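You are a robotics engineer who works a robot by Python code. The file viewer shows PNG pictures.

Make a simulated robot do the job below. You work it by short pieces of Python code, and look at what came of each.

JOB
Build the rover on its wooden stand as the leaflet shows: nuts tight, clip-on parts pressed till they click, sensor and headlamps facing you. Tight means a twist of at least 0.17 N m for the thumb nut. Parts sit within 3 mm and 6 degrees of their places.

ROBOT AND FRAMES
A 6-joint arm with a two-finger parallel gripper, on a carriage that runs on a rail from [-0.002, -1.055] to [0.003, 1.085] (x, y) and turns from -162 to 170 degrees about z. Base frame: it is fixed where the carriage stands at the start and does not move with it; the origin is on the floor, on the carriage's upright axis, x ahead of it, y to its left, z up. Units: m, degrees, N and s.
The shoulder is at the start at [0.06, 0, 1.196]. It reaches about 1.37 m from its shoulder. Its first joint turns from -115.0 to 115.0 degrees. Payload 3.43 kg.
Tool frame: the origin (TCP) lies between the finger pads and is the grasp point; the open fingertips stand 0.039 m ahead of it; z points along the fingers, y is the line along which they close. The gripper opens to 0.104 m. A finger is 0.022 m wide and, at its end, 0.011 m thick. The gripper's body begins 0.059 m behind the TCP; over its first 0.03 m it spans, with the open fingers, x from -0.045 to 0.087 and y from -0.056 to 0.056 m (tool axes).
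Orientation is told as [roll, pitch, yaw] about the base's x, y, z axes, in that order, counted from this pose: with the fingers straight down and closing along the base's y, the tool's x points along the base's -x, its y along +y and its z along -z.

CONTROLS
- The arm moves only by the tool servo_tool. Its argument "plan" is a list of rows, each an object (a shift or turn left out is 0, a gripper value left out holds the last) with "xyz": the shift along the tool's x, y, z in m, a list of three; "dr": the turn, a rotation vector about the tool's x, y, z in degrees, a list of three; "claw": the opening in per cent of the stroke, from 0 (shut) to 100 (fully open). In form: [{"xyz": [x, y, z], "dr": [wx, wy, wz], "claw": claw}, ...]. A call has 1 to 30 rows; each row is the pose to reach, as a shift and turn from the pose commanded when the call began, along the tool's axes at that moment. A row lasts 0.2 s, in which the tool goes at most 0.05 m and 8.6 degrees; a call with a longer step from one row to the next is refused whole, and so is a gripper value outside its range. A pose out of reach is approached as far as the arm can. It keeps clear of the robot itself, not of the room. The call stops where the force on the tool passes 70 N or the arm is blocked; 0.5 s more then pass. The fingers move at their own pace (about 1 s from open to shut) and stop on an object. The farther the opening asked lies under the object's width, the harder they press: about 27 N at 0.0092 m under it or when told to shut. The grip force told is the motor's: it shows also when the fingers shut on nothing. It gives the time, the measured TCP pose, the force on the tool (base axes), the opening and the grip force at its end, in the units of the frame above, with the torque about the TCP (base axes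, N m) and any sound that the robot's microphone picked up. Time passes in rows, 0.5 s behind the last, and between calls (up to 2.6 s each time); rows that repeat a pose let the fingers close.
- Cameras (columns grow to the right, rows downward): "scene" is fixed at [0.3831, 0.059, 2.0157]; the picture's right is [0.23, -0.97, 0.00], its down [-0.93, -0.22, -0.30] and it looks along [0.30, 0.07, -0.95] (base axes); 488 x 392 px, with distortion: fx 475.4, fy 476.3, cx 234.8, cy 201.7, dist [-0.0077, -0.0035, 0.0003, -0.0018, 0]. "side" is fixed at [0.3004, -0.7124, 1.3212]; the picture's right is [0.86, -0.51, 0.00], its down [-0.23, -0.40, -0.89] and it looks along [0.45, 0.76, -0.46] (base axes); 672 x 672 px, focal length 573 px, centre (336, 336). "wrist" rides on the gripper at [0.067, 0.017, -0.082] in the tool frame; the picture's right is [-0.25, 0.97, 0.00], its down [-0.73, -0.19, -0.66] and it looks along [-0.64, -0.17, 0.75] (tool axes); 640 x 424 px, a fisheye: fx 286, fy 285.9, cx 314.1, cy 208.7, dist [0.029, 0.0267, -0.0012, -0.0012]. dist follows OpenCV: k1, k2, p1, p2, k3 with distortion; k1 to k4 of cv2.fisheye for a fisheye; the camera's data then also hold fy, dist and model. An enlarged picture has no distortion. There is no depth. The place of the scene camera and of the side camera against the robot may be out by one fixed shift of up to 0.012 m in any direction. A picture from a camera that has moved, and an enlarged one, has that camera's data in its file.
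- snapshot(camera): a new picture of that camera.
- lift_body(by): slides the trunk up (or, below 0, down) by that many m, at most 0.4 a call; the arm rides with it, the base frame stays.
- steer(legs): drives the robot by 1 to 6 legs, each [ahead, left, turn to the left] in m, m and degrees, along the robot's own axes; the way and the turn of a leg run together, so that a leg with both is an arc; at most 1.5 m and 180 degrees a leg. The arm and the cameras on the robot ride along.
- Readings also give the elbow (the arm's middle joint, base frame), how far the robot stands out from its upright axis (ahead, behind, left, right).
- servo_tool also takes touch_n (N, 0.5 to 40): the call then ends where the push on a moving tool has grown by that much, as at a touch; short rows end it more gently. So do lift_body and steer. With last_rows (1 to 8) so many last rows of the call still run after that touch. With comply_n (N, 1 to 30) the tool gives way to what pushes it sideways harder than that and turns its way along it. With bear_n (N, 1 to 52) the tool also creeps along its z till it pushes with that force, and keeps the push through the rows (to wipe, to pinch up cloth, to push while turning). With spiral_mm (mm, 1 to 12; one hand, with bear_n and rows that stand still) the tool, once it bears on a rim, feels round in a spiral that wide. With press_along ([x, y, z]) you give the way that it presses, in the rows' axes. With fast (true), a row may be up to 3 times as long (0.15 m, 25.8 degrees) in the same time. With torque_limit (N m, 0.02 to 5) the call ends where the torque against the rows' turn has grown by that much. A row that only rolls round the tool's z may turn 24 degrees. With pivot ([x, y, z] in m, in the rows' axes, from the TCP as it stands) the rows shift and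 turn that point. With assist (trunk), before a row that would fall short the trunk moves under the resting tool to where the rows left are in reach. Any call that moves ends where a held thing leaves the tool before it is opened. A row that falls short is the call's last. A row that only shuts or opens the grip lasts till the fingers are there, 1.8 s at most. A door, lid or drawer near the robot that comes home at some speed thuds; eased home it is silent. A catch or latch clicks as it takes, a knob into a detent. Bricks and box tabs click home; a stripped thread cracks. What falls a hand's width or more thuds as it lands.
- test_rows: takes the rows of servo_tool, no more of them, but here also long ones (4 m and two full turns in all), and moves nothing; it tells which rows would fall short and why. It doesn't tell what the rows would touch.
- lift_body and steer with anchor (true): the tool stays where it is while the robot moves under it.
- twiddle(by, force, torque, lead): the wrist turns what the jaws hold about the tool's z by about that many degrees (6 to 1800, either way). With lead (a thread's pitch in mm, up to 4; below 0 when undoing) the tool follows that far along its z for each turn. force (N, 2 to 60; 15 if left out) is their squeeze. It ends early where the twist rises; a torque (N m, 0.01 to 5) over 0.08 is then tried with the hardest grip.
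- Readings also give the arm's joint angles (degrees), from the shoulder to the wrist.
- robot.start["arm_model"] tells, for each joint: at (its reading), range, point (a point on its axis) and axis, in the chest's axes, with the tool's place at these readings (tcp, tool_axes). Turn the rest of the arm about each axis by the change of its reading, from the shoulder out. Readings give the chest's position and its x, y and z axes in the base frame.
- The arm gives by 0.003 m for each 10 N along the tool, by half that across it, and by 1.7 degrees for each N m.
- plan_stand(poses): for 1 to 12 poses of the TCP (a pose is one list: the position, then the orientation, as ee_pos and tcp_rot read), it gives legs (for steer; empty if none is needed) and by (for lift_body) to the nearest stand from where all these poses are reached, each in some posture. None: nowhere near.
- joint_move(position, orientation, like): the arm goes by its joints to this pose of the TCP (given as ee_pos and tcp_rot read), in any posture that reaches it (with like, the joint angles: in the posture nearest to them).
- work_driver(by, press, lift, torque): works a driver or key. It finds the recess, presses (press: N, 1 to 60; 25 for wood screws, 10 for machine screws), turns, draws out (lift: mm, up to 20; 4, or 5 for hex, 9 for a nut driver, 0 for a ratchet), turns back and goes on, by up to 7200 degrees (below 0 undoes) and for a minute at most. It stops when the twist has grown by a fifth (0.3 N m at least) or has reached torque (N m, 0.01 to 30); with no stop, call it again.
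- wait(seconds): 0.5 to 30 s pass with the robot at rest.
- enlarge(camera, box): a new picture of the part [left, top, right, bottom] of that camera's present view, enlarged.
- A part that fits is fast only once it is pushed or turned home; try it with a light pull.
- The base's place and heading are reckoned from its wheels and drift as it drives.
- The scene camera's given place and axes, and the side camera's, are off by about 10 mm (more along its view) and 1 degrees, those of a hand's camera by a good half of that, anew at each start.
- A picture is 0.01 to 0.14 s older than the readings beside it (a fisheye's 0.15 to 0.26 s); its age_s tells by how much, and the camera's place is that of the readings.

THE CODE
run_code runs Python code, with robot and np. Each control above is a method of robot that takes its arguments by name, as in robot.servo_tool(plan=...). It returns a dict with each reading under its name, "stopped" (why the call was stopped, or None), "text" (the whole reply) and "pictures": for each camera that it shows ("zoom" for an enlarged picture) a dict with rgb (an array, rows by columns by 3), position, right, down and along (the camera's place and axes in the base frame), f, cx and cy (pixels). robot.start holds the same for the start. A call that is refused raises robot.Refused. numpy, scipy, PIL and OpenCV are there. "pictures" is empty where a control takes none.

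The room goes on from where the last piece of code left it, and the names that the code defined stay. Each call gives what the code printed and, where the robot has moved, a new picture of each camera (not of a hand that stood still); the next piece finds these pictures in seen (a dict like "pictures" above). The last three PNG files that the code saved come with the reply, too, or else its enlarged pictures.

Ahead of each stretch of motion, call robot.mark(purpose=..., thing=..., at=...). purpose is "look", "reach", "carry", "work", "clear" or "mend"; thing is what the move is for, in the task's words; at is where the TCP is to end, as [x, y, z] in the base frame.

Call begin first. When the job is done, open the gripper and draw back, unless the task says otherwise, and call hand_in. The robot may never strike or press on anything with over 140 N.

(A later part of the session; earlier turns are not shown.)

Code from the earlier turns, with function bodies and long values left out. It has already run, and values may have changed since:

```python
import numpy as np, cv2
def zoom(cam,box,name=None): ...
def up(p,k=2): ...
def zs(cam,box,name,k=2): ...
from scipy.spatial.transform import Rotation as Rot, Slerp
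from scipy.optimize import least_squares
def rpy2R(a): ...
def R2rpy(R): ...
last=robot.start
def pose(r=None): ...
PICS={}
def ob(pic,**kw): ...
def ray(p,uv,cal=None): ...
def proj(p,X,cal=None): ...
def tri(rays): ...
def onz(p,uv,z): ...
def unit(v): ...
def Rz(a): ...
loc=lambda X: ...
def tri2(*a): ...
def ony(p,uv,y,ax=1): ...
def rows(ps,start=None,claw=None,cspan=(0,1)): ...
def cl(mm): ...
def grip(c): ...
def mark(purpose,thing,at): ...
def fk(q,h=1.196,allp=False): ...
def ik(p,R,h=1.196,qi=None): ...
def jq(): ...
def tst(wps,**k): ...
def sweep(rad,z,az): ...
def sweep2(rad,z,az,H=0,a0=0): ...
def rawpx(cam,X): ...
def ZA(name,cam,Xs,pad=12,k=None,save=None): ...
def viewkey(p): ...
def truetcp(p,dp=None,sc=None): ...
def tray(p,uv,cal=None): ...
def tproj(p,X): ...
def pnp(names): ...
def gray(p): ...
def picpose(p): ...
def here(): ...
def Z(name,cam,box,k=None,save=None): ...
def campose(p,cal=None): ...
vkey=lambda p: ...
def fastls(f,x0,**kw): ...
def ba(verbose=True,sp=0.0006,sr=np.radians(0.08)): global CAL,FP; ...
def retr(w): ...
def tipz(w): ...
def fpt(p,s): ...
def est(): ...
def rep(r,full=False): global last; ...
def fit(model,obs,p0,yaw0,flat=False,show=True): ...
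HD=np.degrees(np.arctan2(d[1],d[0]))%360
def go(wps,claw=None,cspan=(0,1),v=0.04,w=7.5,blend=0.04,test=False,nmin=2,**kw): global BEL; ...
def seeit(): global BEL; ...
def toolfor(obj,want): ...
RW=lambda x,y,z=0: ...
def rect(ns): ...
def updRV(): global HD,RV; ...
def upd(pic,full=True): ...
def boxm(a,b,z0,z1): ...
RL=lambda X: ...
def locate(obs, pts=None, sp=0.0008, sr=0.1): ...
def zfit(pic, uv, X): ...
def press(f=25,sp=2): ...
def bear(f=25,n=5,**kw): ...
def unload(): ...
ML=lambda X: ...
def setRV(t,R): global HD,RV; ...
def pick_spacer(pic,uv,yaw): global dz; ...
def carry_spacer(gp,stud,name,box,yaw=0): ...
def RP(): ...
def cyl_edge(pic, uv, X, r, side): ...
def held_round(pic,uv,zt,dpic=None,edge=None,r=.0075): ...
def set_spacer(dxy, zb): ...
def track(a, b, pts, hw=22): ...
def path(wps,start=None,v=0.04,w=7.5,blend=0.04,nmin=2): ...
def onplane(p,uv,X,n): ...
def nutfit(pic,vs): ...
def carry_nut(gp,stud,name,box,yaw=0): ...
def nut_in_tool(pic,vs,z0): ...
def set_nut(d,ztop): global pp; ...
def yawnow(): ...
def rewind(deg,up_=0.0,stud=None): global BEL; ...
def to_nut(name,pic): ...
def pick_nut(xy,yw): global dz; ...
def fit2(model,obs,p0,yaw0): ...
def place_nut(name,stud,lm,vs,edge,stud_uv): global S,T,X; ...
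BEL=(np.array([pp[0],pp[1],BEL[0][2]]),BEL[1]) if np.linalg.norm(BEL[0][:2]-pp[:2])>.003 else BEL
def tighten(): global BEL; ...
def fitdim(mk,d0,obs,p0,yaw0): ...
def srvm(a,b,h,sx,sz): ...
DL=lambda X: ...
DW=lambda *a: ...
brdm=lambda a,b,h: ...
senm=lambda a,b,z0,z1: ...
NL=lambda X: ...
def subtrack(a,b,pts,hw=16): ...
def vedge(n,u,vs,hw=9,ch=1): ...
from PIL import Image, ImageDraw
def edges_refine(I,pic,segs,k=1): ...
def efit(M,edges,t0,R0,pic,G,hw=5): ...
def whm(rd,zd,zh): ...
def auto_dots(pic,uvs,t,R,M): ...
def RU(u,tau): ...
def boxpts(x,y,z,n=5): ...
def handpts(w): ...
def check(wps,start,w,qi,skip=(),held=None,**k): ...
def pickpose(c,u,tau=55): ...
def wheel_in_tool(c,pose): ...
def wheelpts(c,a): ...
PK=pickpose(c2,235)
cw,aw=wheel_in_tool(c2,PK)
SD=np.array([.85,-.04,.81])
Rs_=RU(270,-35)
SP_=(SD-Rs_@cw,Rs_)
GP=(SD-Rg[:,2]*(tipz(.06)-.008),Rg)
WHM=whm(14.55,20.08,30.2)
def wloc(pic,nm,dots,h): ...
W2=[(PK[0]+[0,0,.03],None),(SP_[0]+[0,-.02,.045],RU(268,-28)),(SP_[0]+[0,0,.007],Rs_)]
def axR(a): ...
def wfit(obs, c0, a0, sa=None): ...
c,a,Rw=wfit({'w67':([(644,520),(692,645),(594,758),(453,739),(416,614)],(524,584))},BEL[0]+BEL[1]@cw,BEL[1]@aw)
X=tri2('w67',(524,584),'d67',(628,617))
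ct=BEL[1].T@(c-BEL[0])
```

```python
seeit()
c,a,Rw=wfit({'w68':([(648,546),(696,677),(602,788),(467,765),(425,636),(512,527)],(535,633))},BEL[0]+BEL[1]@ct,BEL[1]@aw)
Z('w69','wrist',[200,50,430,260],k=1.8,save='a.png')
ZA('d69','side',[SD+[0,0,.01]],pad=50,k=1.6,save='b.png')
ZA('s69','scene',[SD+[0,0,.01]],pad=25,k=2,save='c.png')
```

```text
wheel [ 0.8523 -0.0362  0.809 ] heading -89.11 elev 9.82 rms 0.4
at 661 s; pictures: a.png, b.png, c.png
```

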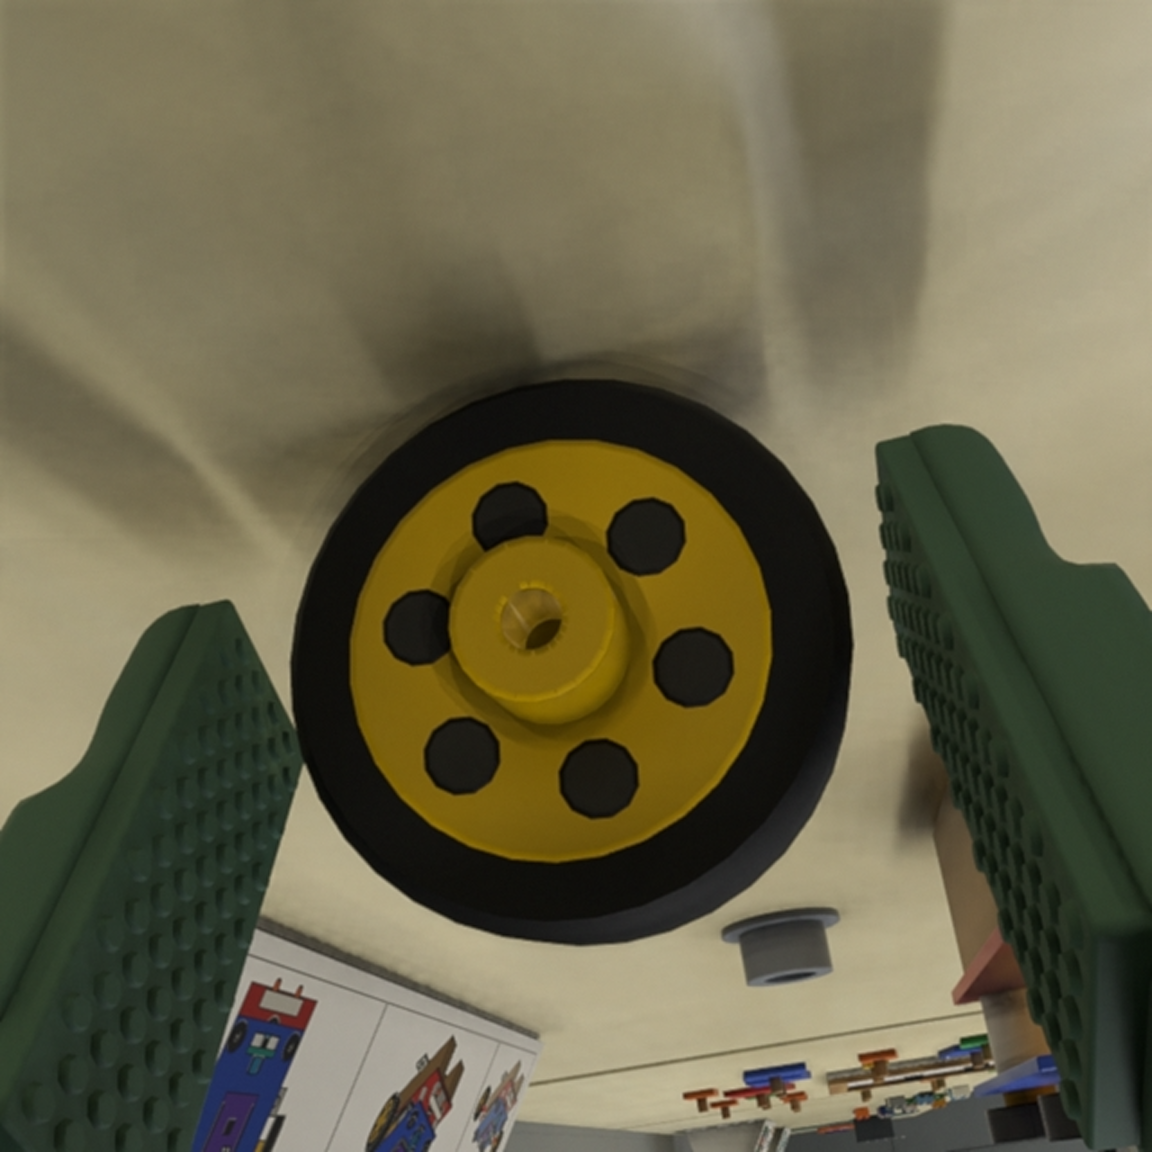

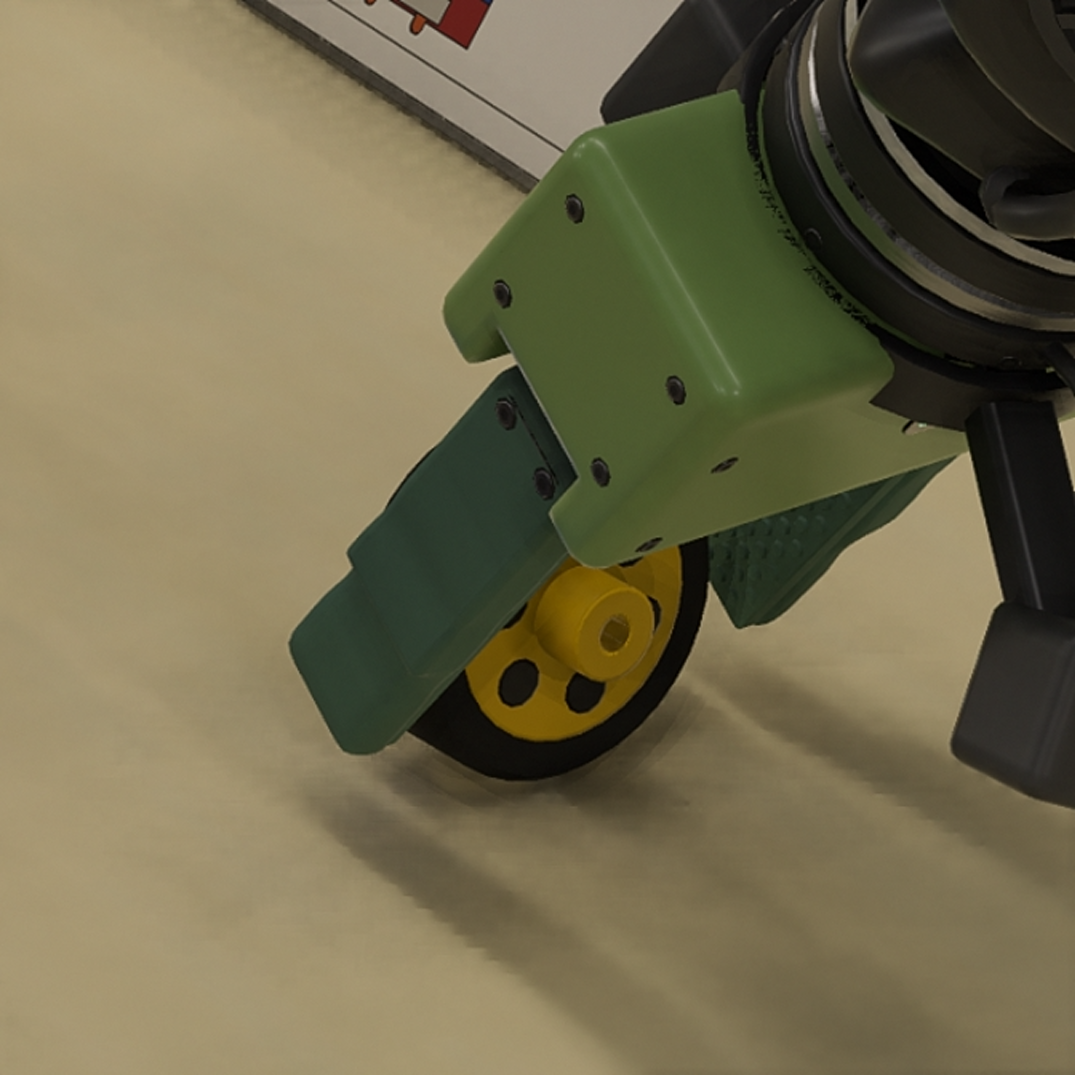

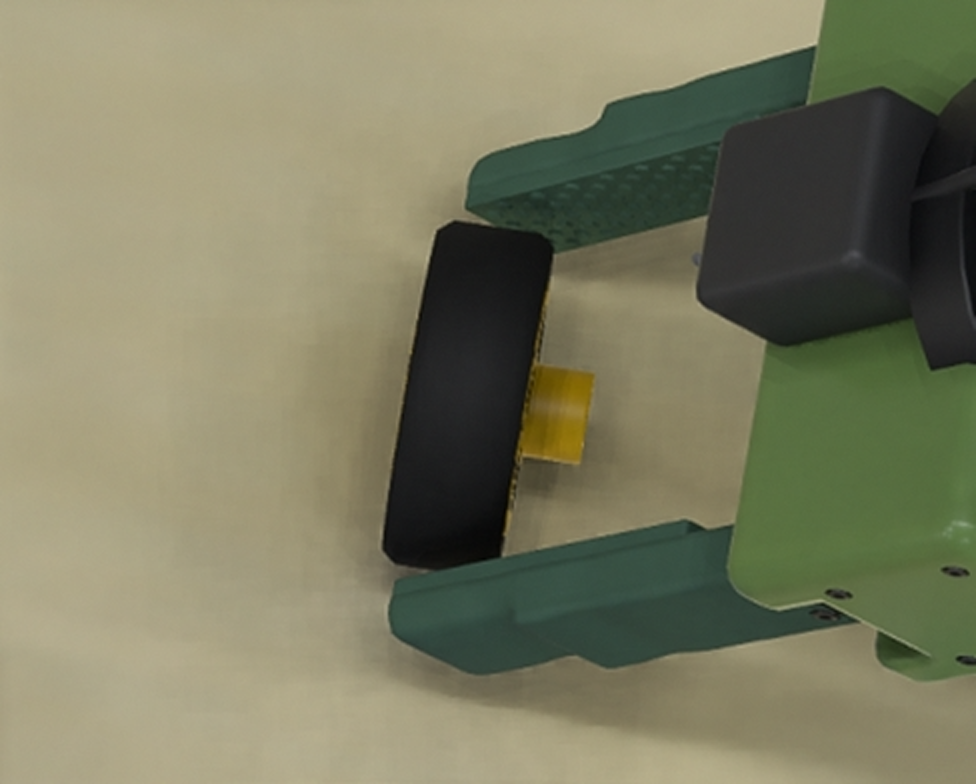

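```python
r=rep(robot.wait(seconds=1.0))
Z('w70','wrist',[200,50,430,260],k=1.8,save='a.png')
ZA('d70','side',[SD+[0,0,.01]],pad=50,k=1.6,save='b.png')
ZA('s70','scene',[SD+[0,0,.01]],pad=25,k=2,save='c.png')
```

```text
t 661.7 p [0.8519, -0.0595, 0.8298] [0.1, -35.2, 90.2] F [-0.7, -0.9, -1.1] T [0.03, 0.02, 0.04] w 0.0675 0.1 q6 -143.8 ['mean force: [0.21, -0.1, 0.03]']
at 662 s; pictures: scene, wrist, side, a.png, b.png, c.png
```

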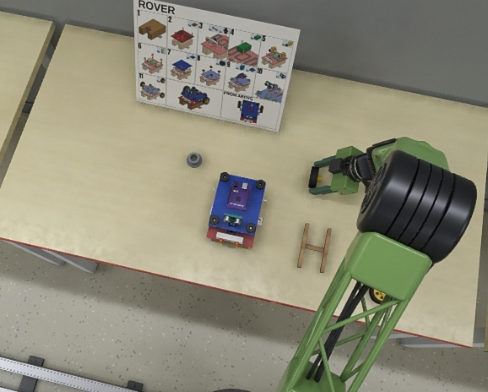

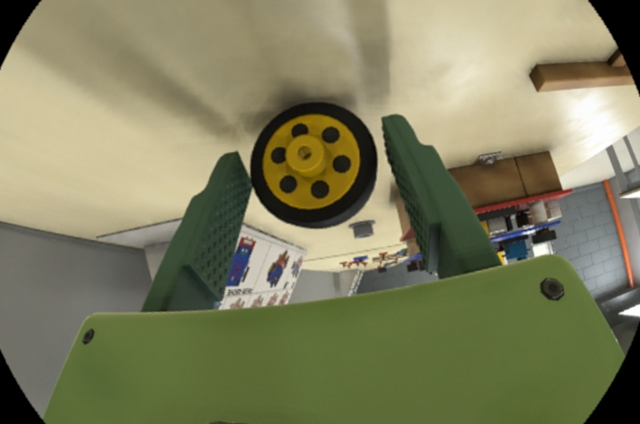

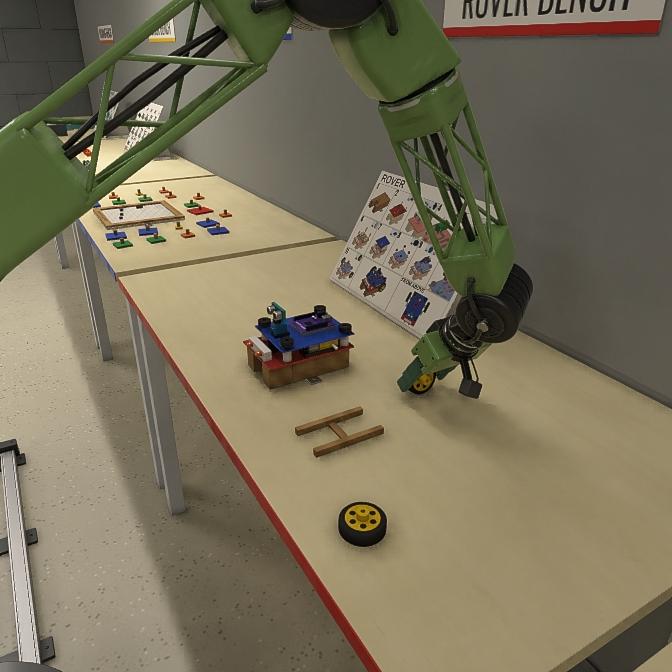

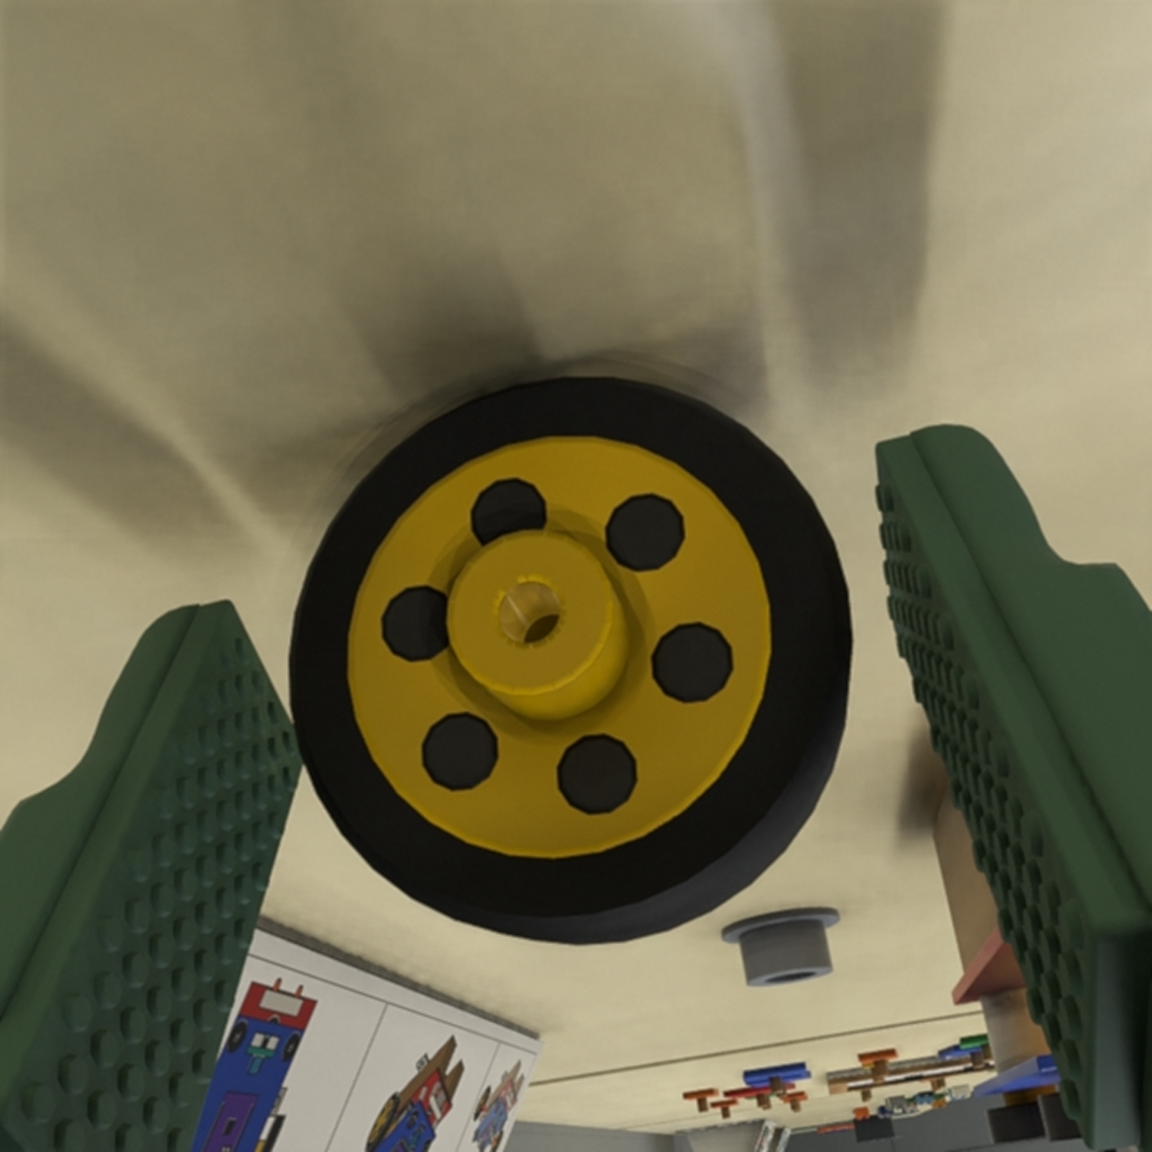

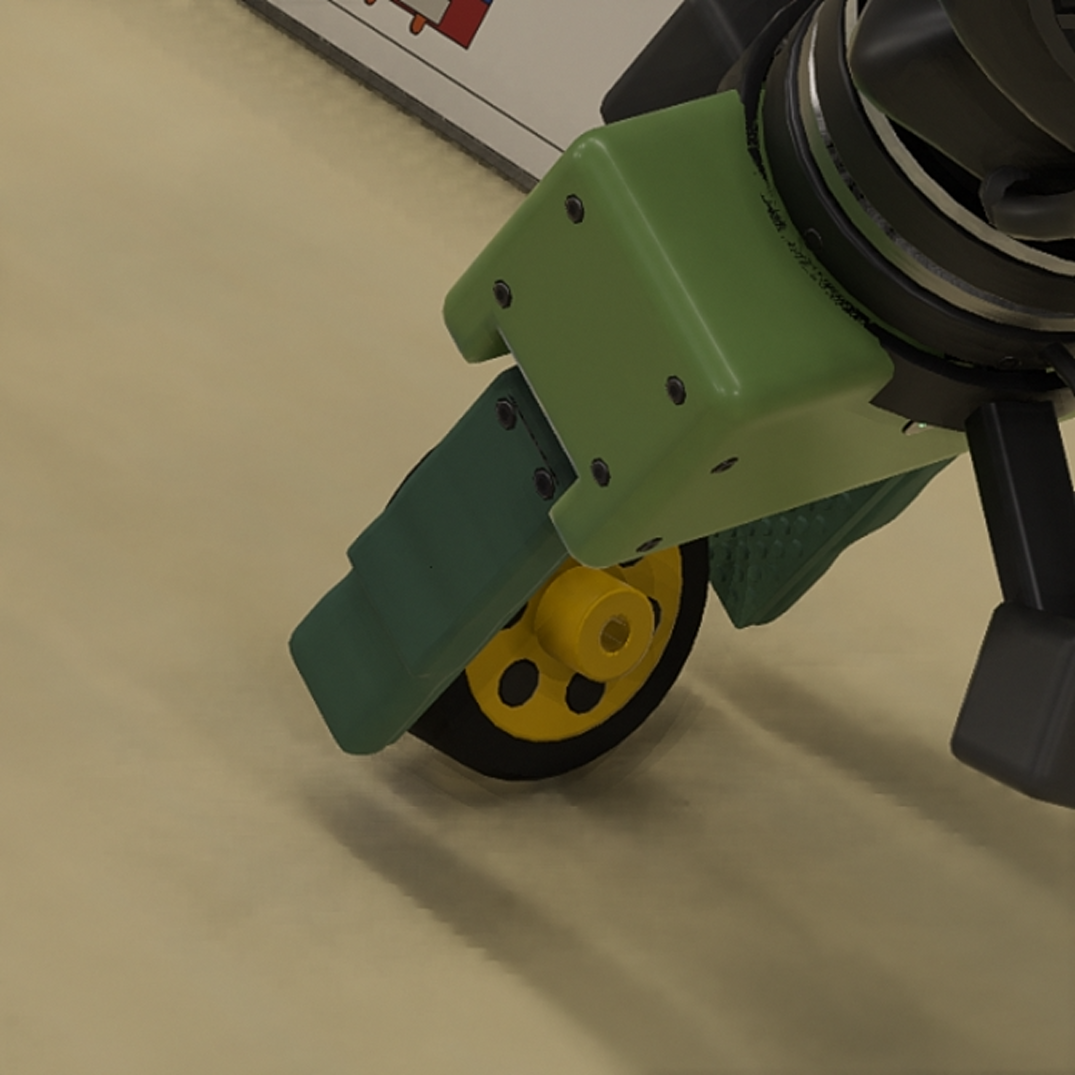

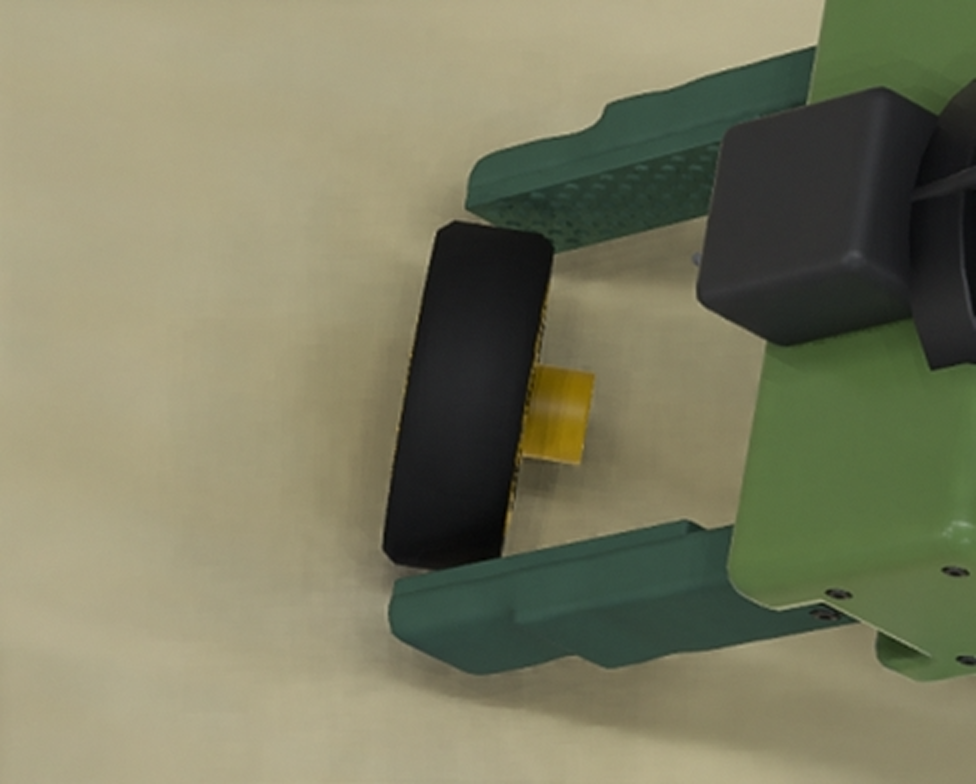

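```python
c,a,Rw=wfit({'w70':([(644,532),(692,662),(597,774),(460,751),(419,623),(508,516)],(529,611))},c,a)
print(tri2('w70',(529,611),'d70',(613,633)),c+a*.0202)
def regrip_pose(c,a):
    R=RU(np.degrees(np.arctan2(a[1],a[0])),np.degrees(np.arcsin(a[2])));return c-R[:,2]*(tipz(.06)-.009),R
GP=regrip_pose(c,a)
def arc(c,A,B,n):
    # poses from A to B, turning about the point c
    sl=Slerp([0,1],Rot.from_matrix([A[1],B[1]]));oa=A[1].T@(c-A[0]);ob2=B[1].T@(c-B[0]);s=np.linspace(0,1,n+1)[1:];s=.5*s+.25*(1-np.cos(np.pi*s))
    return [(c-sl(t).as_matrix()@(oa+t*(ob2-oa)),sl(t).as_matrix()) for t in s]
ps=arc(c,BEL,GP,8)
print(robot.test_rows(plan=rows(ps,start=BEL))['text'])
mark('reach','wheel',GP[0])
r=rep(robot.servo_tool(plan=rows(ps,start=BEL)));BEL=GP
Z('w71','wrist',[200,50,430,260],k=1.8,save='a.png')
ZA('d71','side',[SD+[0,0,.01]],pad=50,k=1.6,save='b.png')
```

```text
wheel [ 0.8525 -0.0377  0.8087] heading -89.64 elev 6.34 rms 0.28
(array([ 0.8527, -0.0571,  0.8103]), np.float64(0.00021858037311295415)) [ 0.8526 -0.0578  0.8109]
every row is in reach
t 663.8 p [0.851, -0.0356, 0.8314] [-0.2, 6.3, 90.2] F [0.3, -0.3, -0.7] T [0.01, 0.03, -0.02] w 0.0675 0.0 q6 -79.1
at 664 s; pictures: scene, wrist, side, a.png, b.png
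```

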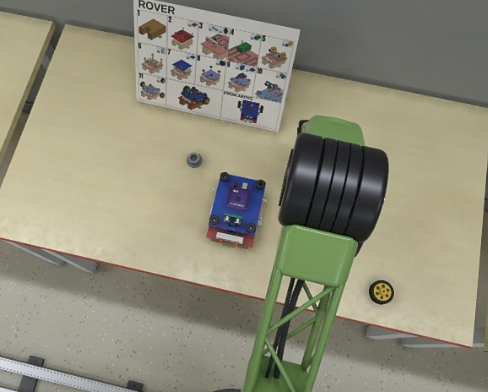

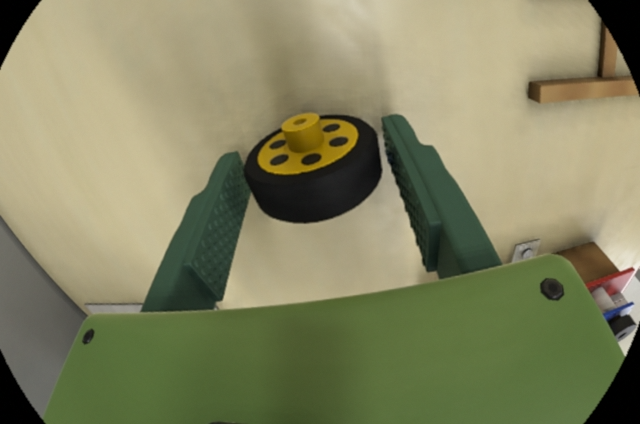

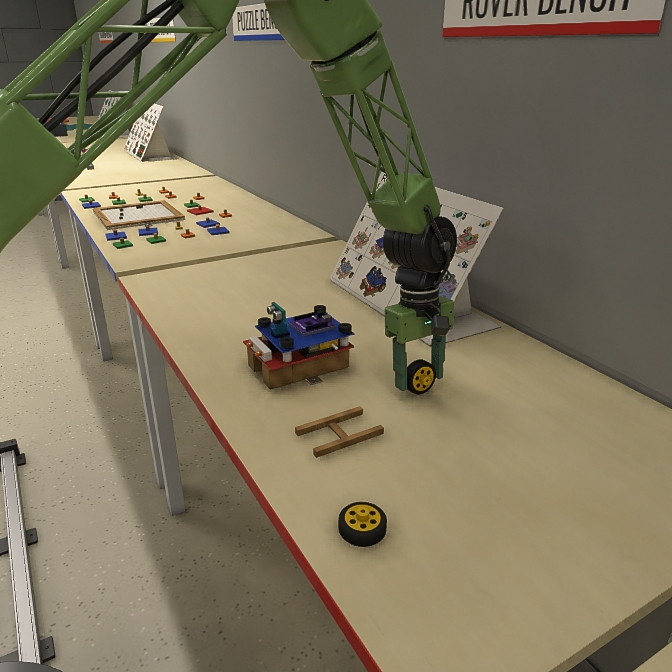

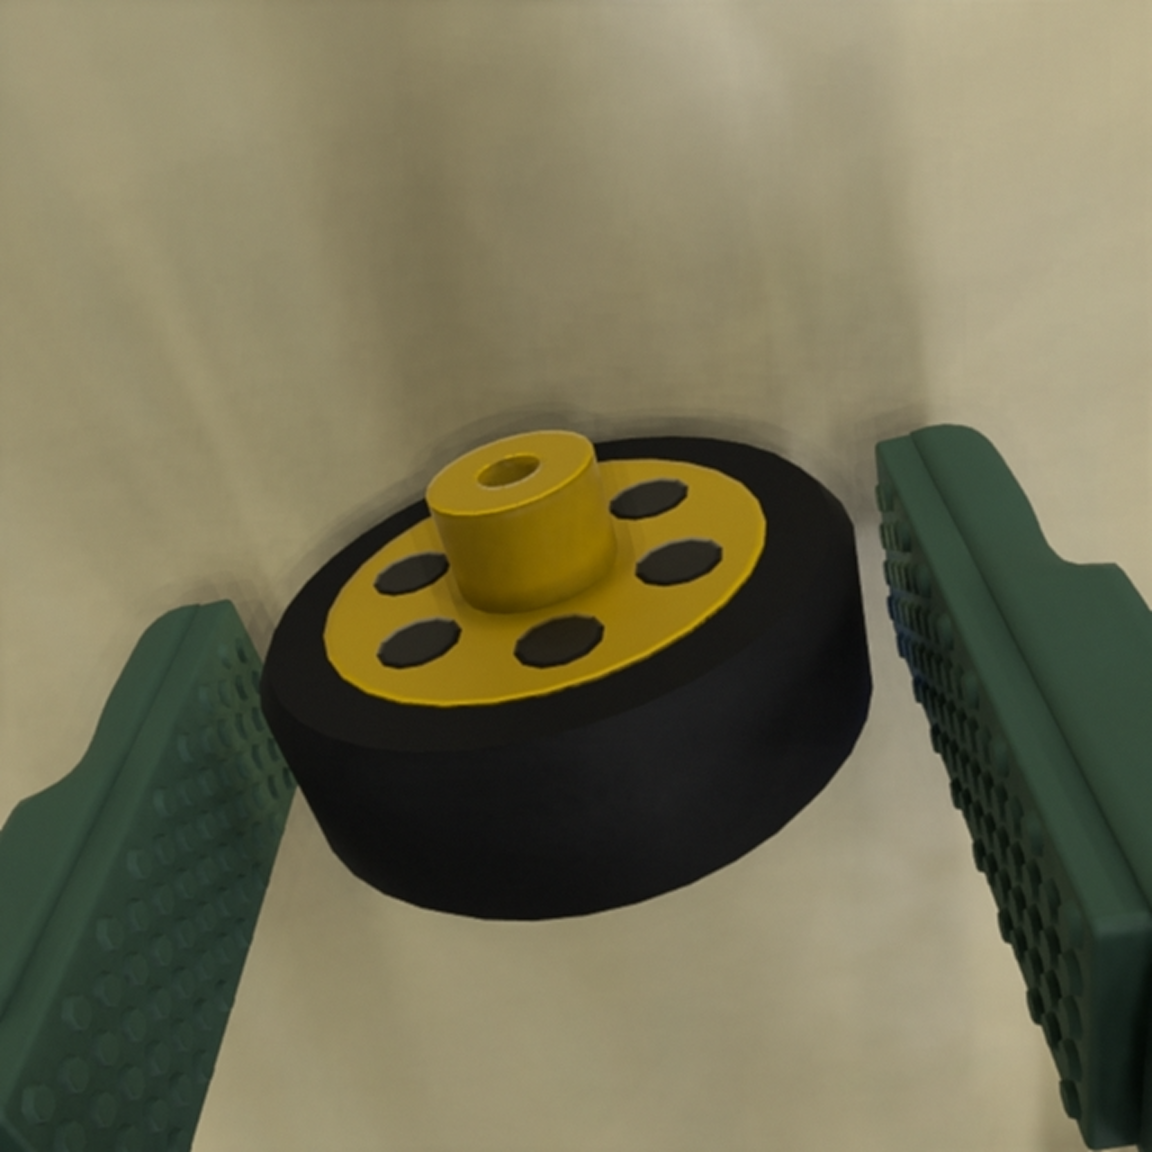

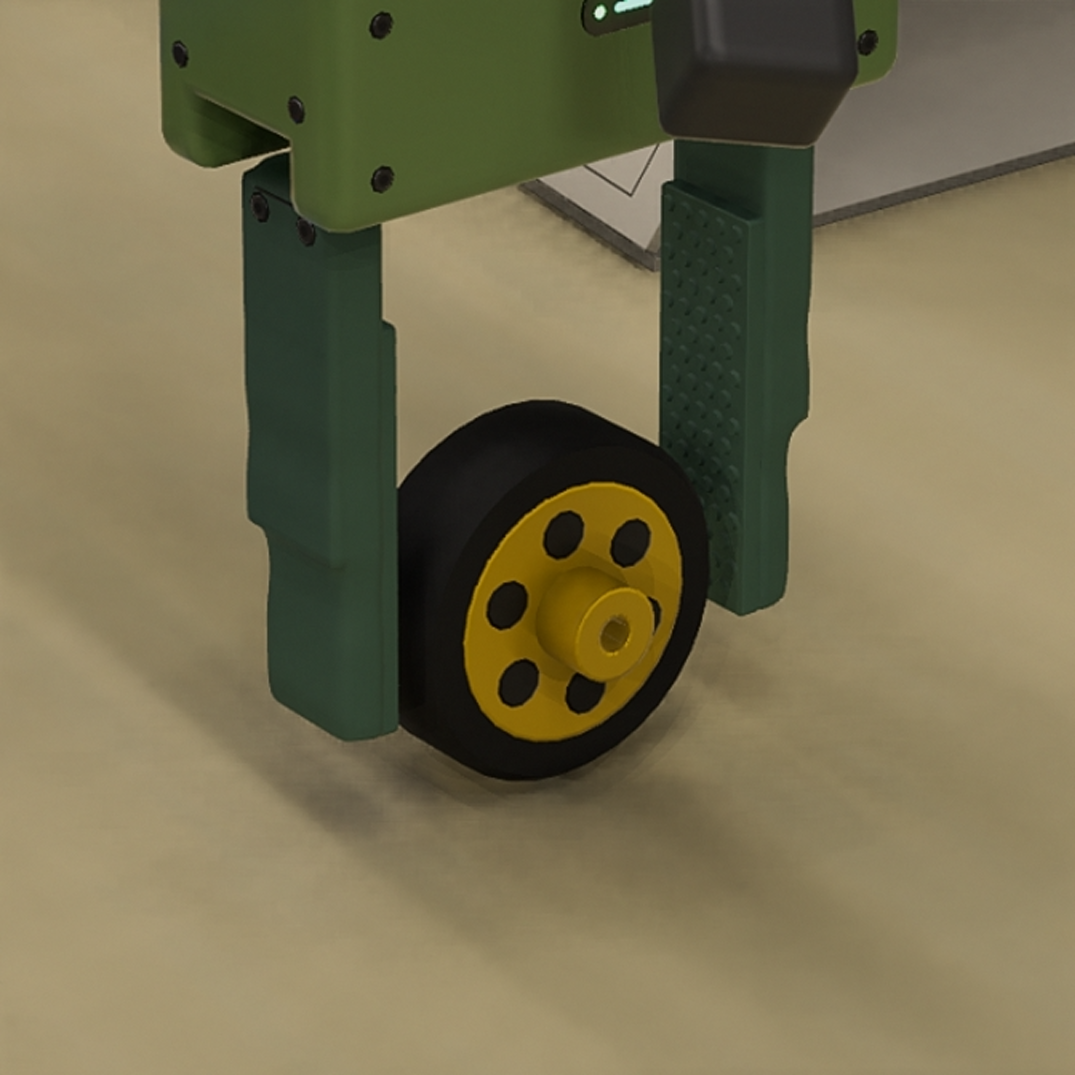

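```python
grip(cl(40))
Z('w72','wrist',[200,50,430,260],k=1.8,save='a.png')
ZA('d72','side',[SD+[0,0,.01]],pad=50,k=1.6,save='b.png')
X=tri2('w51',(1020,686),'w48',(1152,924),'w54',(1094,878),'w56',(1107,901),'w59',(1092,868),'w64',(1117,842));print('left',RL(X[0]),X[1])
X=tri2('w41',(114,601),'d40',(856,650));print('right',RL(X[0]),X[1])
X=tri2('w51',(305,857),'dSh',(508,504));print('right',RL(X[0]),X[1])
for yy in (55.5,):print(RL(onplane('dSh',(410,424),RW(0,yy,0),Rz(HD)[:,1])))
for yy in (71,72,73):print(RL(onplane('dSh',(509,505),RW(0,yy,0),Rz(HD)[:,1])))
Image.fromarray(up(PICS['s66'],2)).save('c.png')
```

```text
t 664.3 p [0.851, -0.0355, 0.8312] [-0.2, 6.3, 90.2] F [-0.4, -0.2, -0.4] T [0.01, 0.0, -0.02] w 0.0593 26.8 q6 -79.1 ['mean force: [0.01, 0.38, 0.13]']
left [-40.47 -72.33  11.22] 0.0002910414653507026
right [-40.14  72.    11.88] 7.08207370675398e-05
right [-40.41  71.95  11.88] 1.1367497772494483e-05
[-40.95  55.5   11.45]
[-41.07  71.    11.19]
[-40.48  72.    11.8 ]
[-39.88  73.    12.42]
at 664 s; pictures: scene, wrist, side, a.png, b.png, c.png
```

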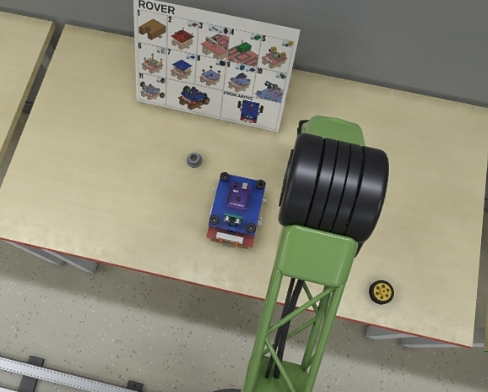

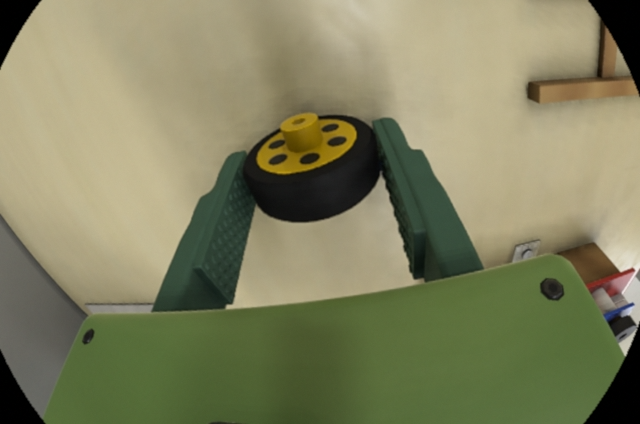

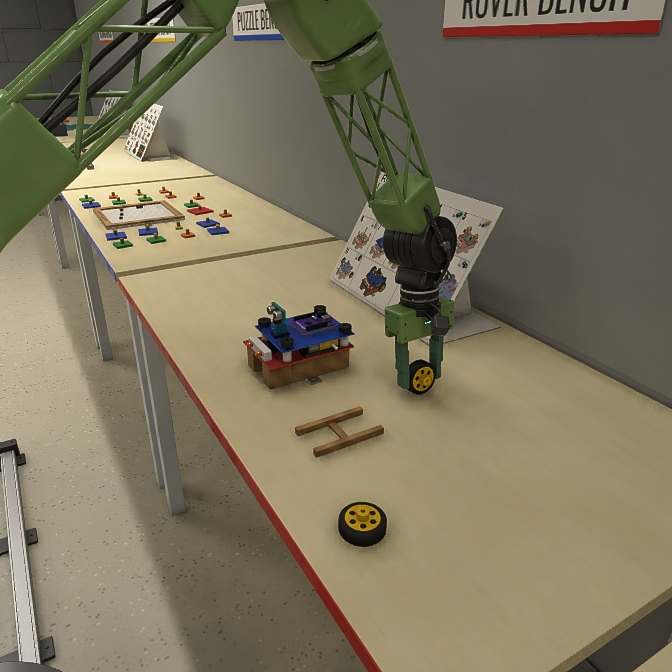

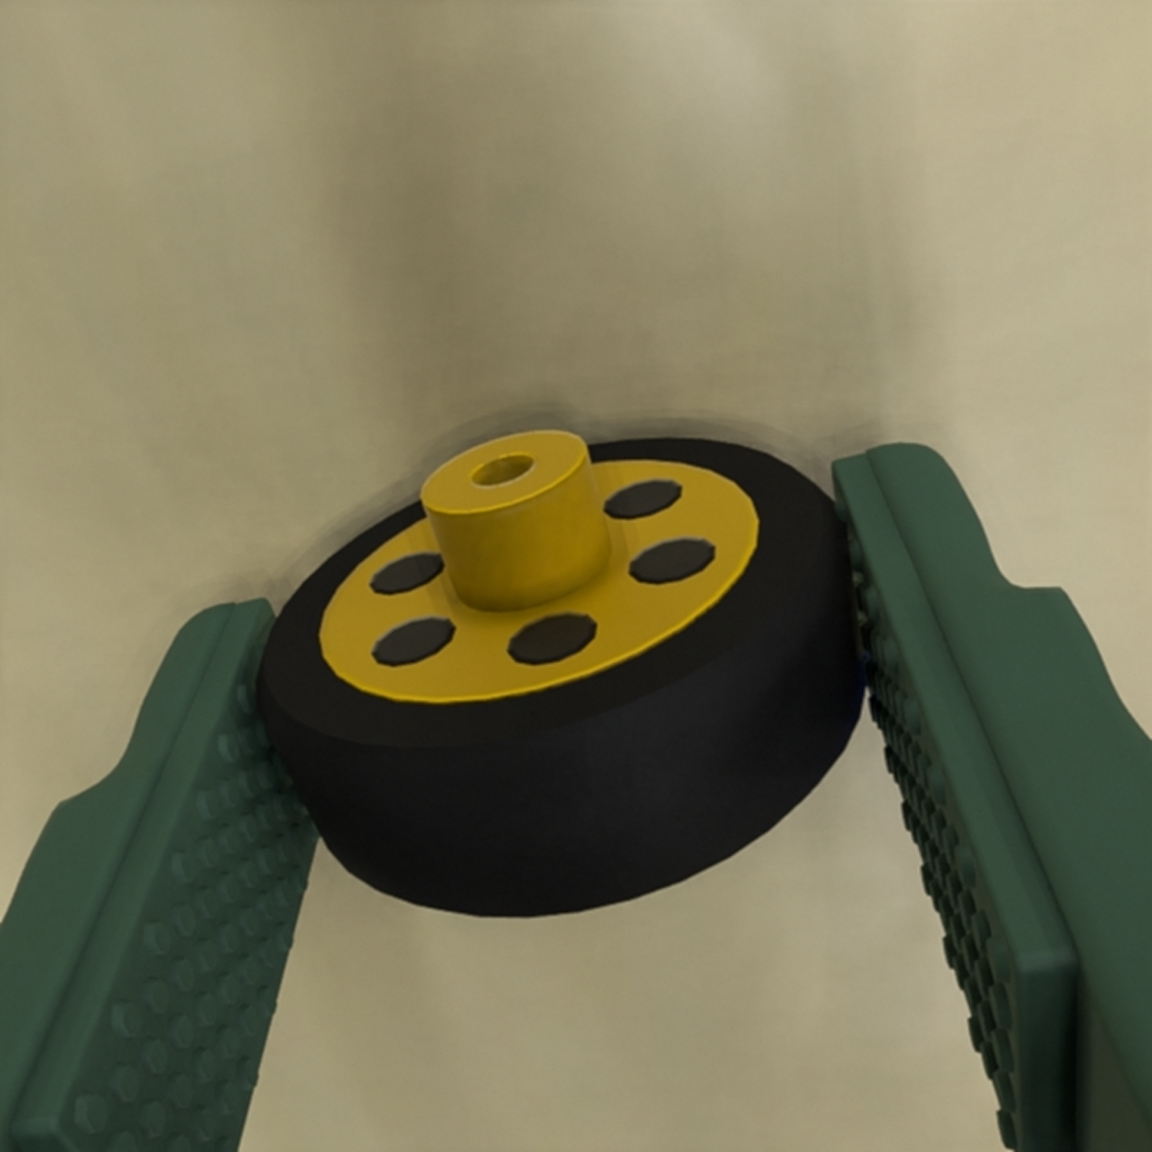

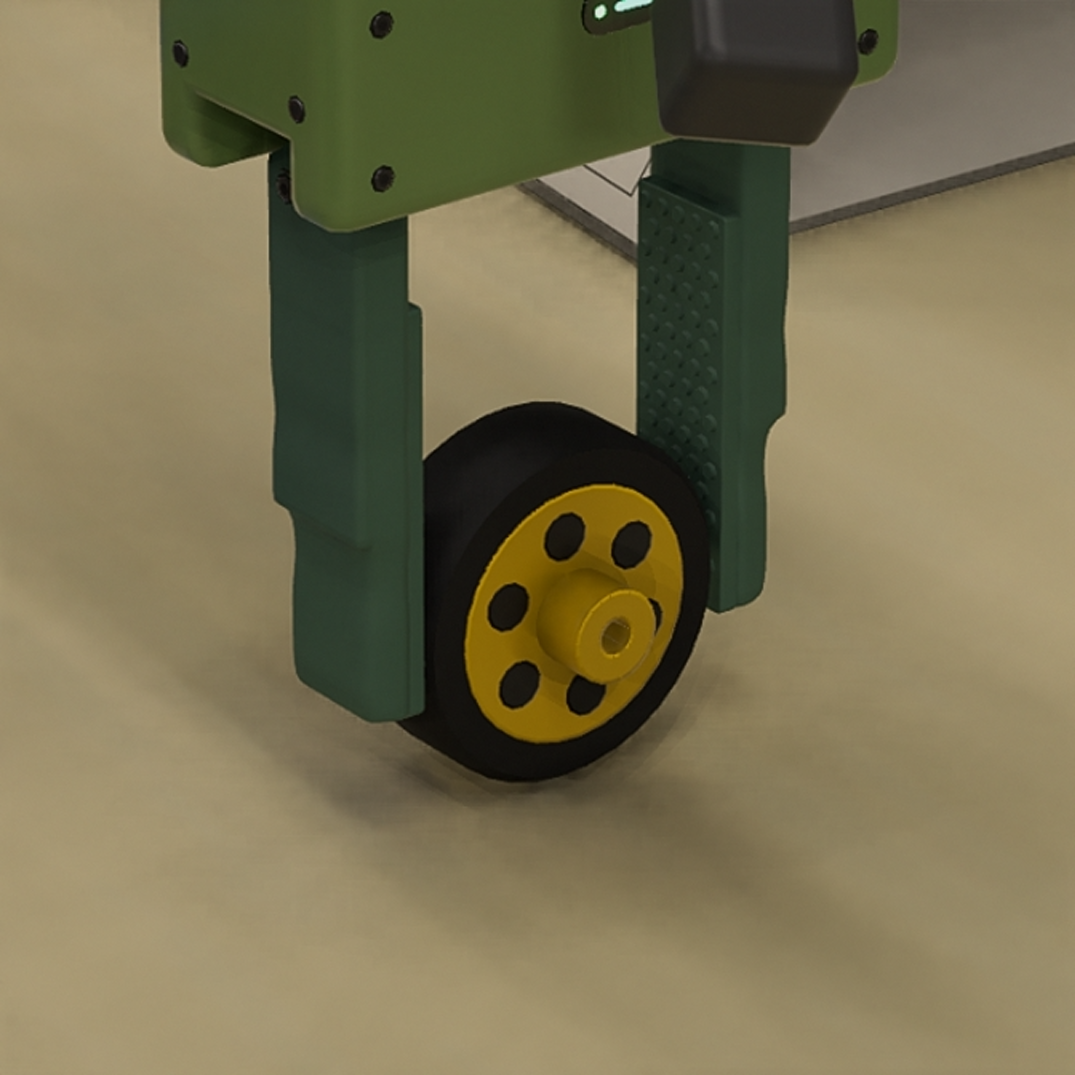

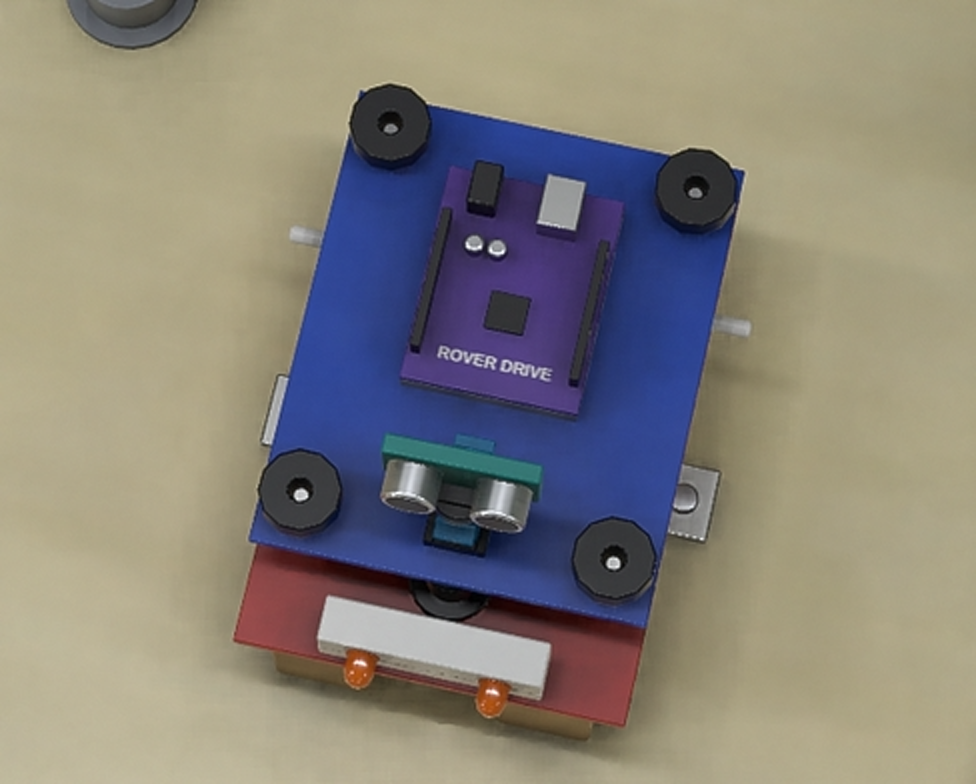

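```python
seeit()
ow=([(643,499),(672,561),(552,638),(413,641),(407,573)],(503,470));od=([(565,537),(631,544),(508,607),(519,684)],(616,636))
c,a,Rw=wfit({'w72':ow},c,a);print(BEL[1].T@(c-BEL[0]),BEL[1].T@a)
c3,a3,_=wfit({'d72':od},c,a)
c4,a4,_=wfit({'w72':ow,'d72':od},c,a);print(BEL[1].T@(c4-BEL[0]),BEL[1].T@a4)
ct=BEL[1].T@(c-BEL[0]);at=unit(BEL[1].T@(a+a4))
def mount_pose(side,gap,ct,at):
    # side=+1: rover's local +y (world -y); hub face 'gap' mm outside the shaft's tip
    ax=-side*Rz(HD)[:,1];R=RU(np.degrees(np.arctan2(ax[1],ax[0])),0);v=np.cross(R@at,ax);R=Rot.from_rotvec(v).as_matrix()@R
    cc=RW(-40.45,side*(72.1+gap+20.2),11.65);return cc-R@ct,R
MP=mount_pose(-1,5,ct,at);print(MP[0],R2rpy(MP[1]))
W3=[(BEL[0]+[0,0.025,.12],None),(MP[0]+[0,0.004,.085],MP[1]),(MP[0]+[0,.002,.02],None),(MP[0],None)]
qn=np.array([last['joint angles'][i] for i in(0,1,3,4,5,6)])
_=check(W3,BEL,.06,qn,skip=['wh2'],held=wheelpts(ct,at),blend=.03)
go(W3,blend=.03,test=True)
```

```text
wheel [ 0.8514 -0.0386  0.8097] heading -89.75 elev 6.15 rms 0.21
[ 0.0013 -0.      0.0219] [ 1.     -0.0004  0.0017]
wheel [ 0.8523 -0.0377  0.8077] heading -89.27 elev 5.75 rms 0.29
wheel [ 0.8517 -0.0382  0.8082] heading -89.61 elev 6.33 rms 1.4
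[ 0.0007 -0.0003  0.0234] [ 1.     -0.0027 -0.0014]
[0.7487 0.2426 0.8621] [-0.      0.0082 90.0066]
16 rows; q min [-20.  51. 104. -23.   9. -73.] max [  1.  61. 114.  -0.  22. -68.] step [3. 3. 2. 3. 3. 2.] end [-19.  58. 113.  -0.   9. -71.]
   {('fing', 'rover'): 16, ('cam', 'sensor'): 23, ('held', 'table'): 11, ('held', 'rover'): 5}
16 every row is in reach
at 664 s; pictures: scene, wrist, side
```

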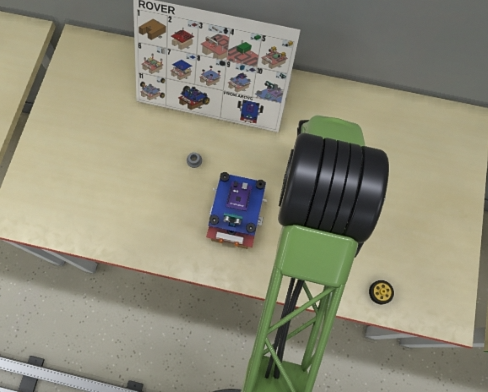

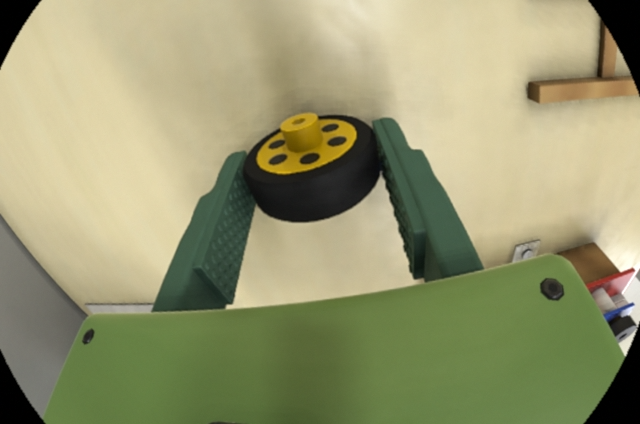

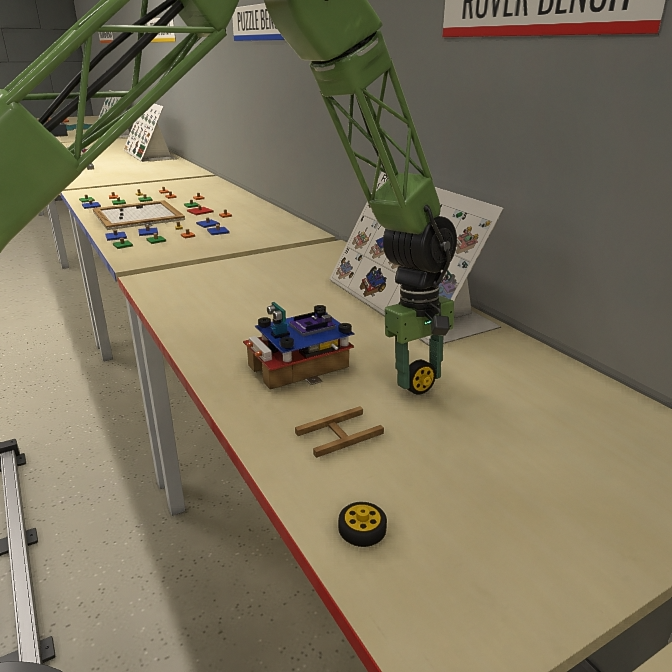

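```python
mark('carry','wheel',MP[0])
go(W3,blend=.03)
Z('w73','wrist',[190,0,440,230],k=2,save='a.png')
ZA('d73','side',[RW(-40,-90,12),RW(-40,-90,45),RW(-40,-40,26)],pad=32,k=1.8,save='b.png')
Z('w73b','wrist',[100,0,560,300],k=2,save='c.png')
```

```text
t 667.7 p [0.7504, 0.2415, 0.8606] [0.3, 0.2, 89.9] F [-0.4, 0.1, -0.5] T [-0.01, -0.03, -0.01] w 0.0593 27.0 q6 -70.4
at 668 s; pictures: scene, wrist, side, a.png, b.png, c.png
```

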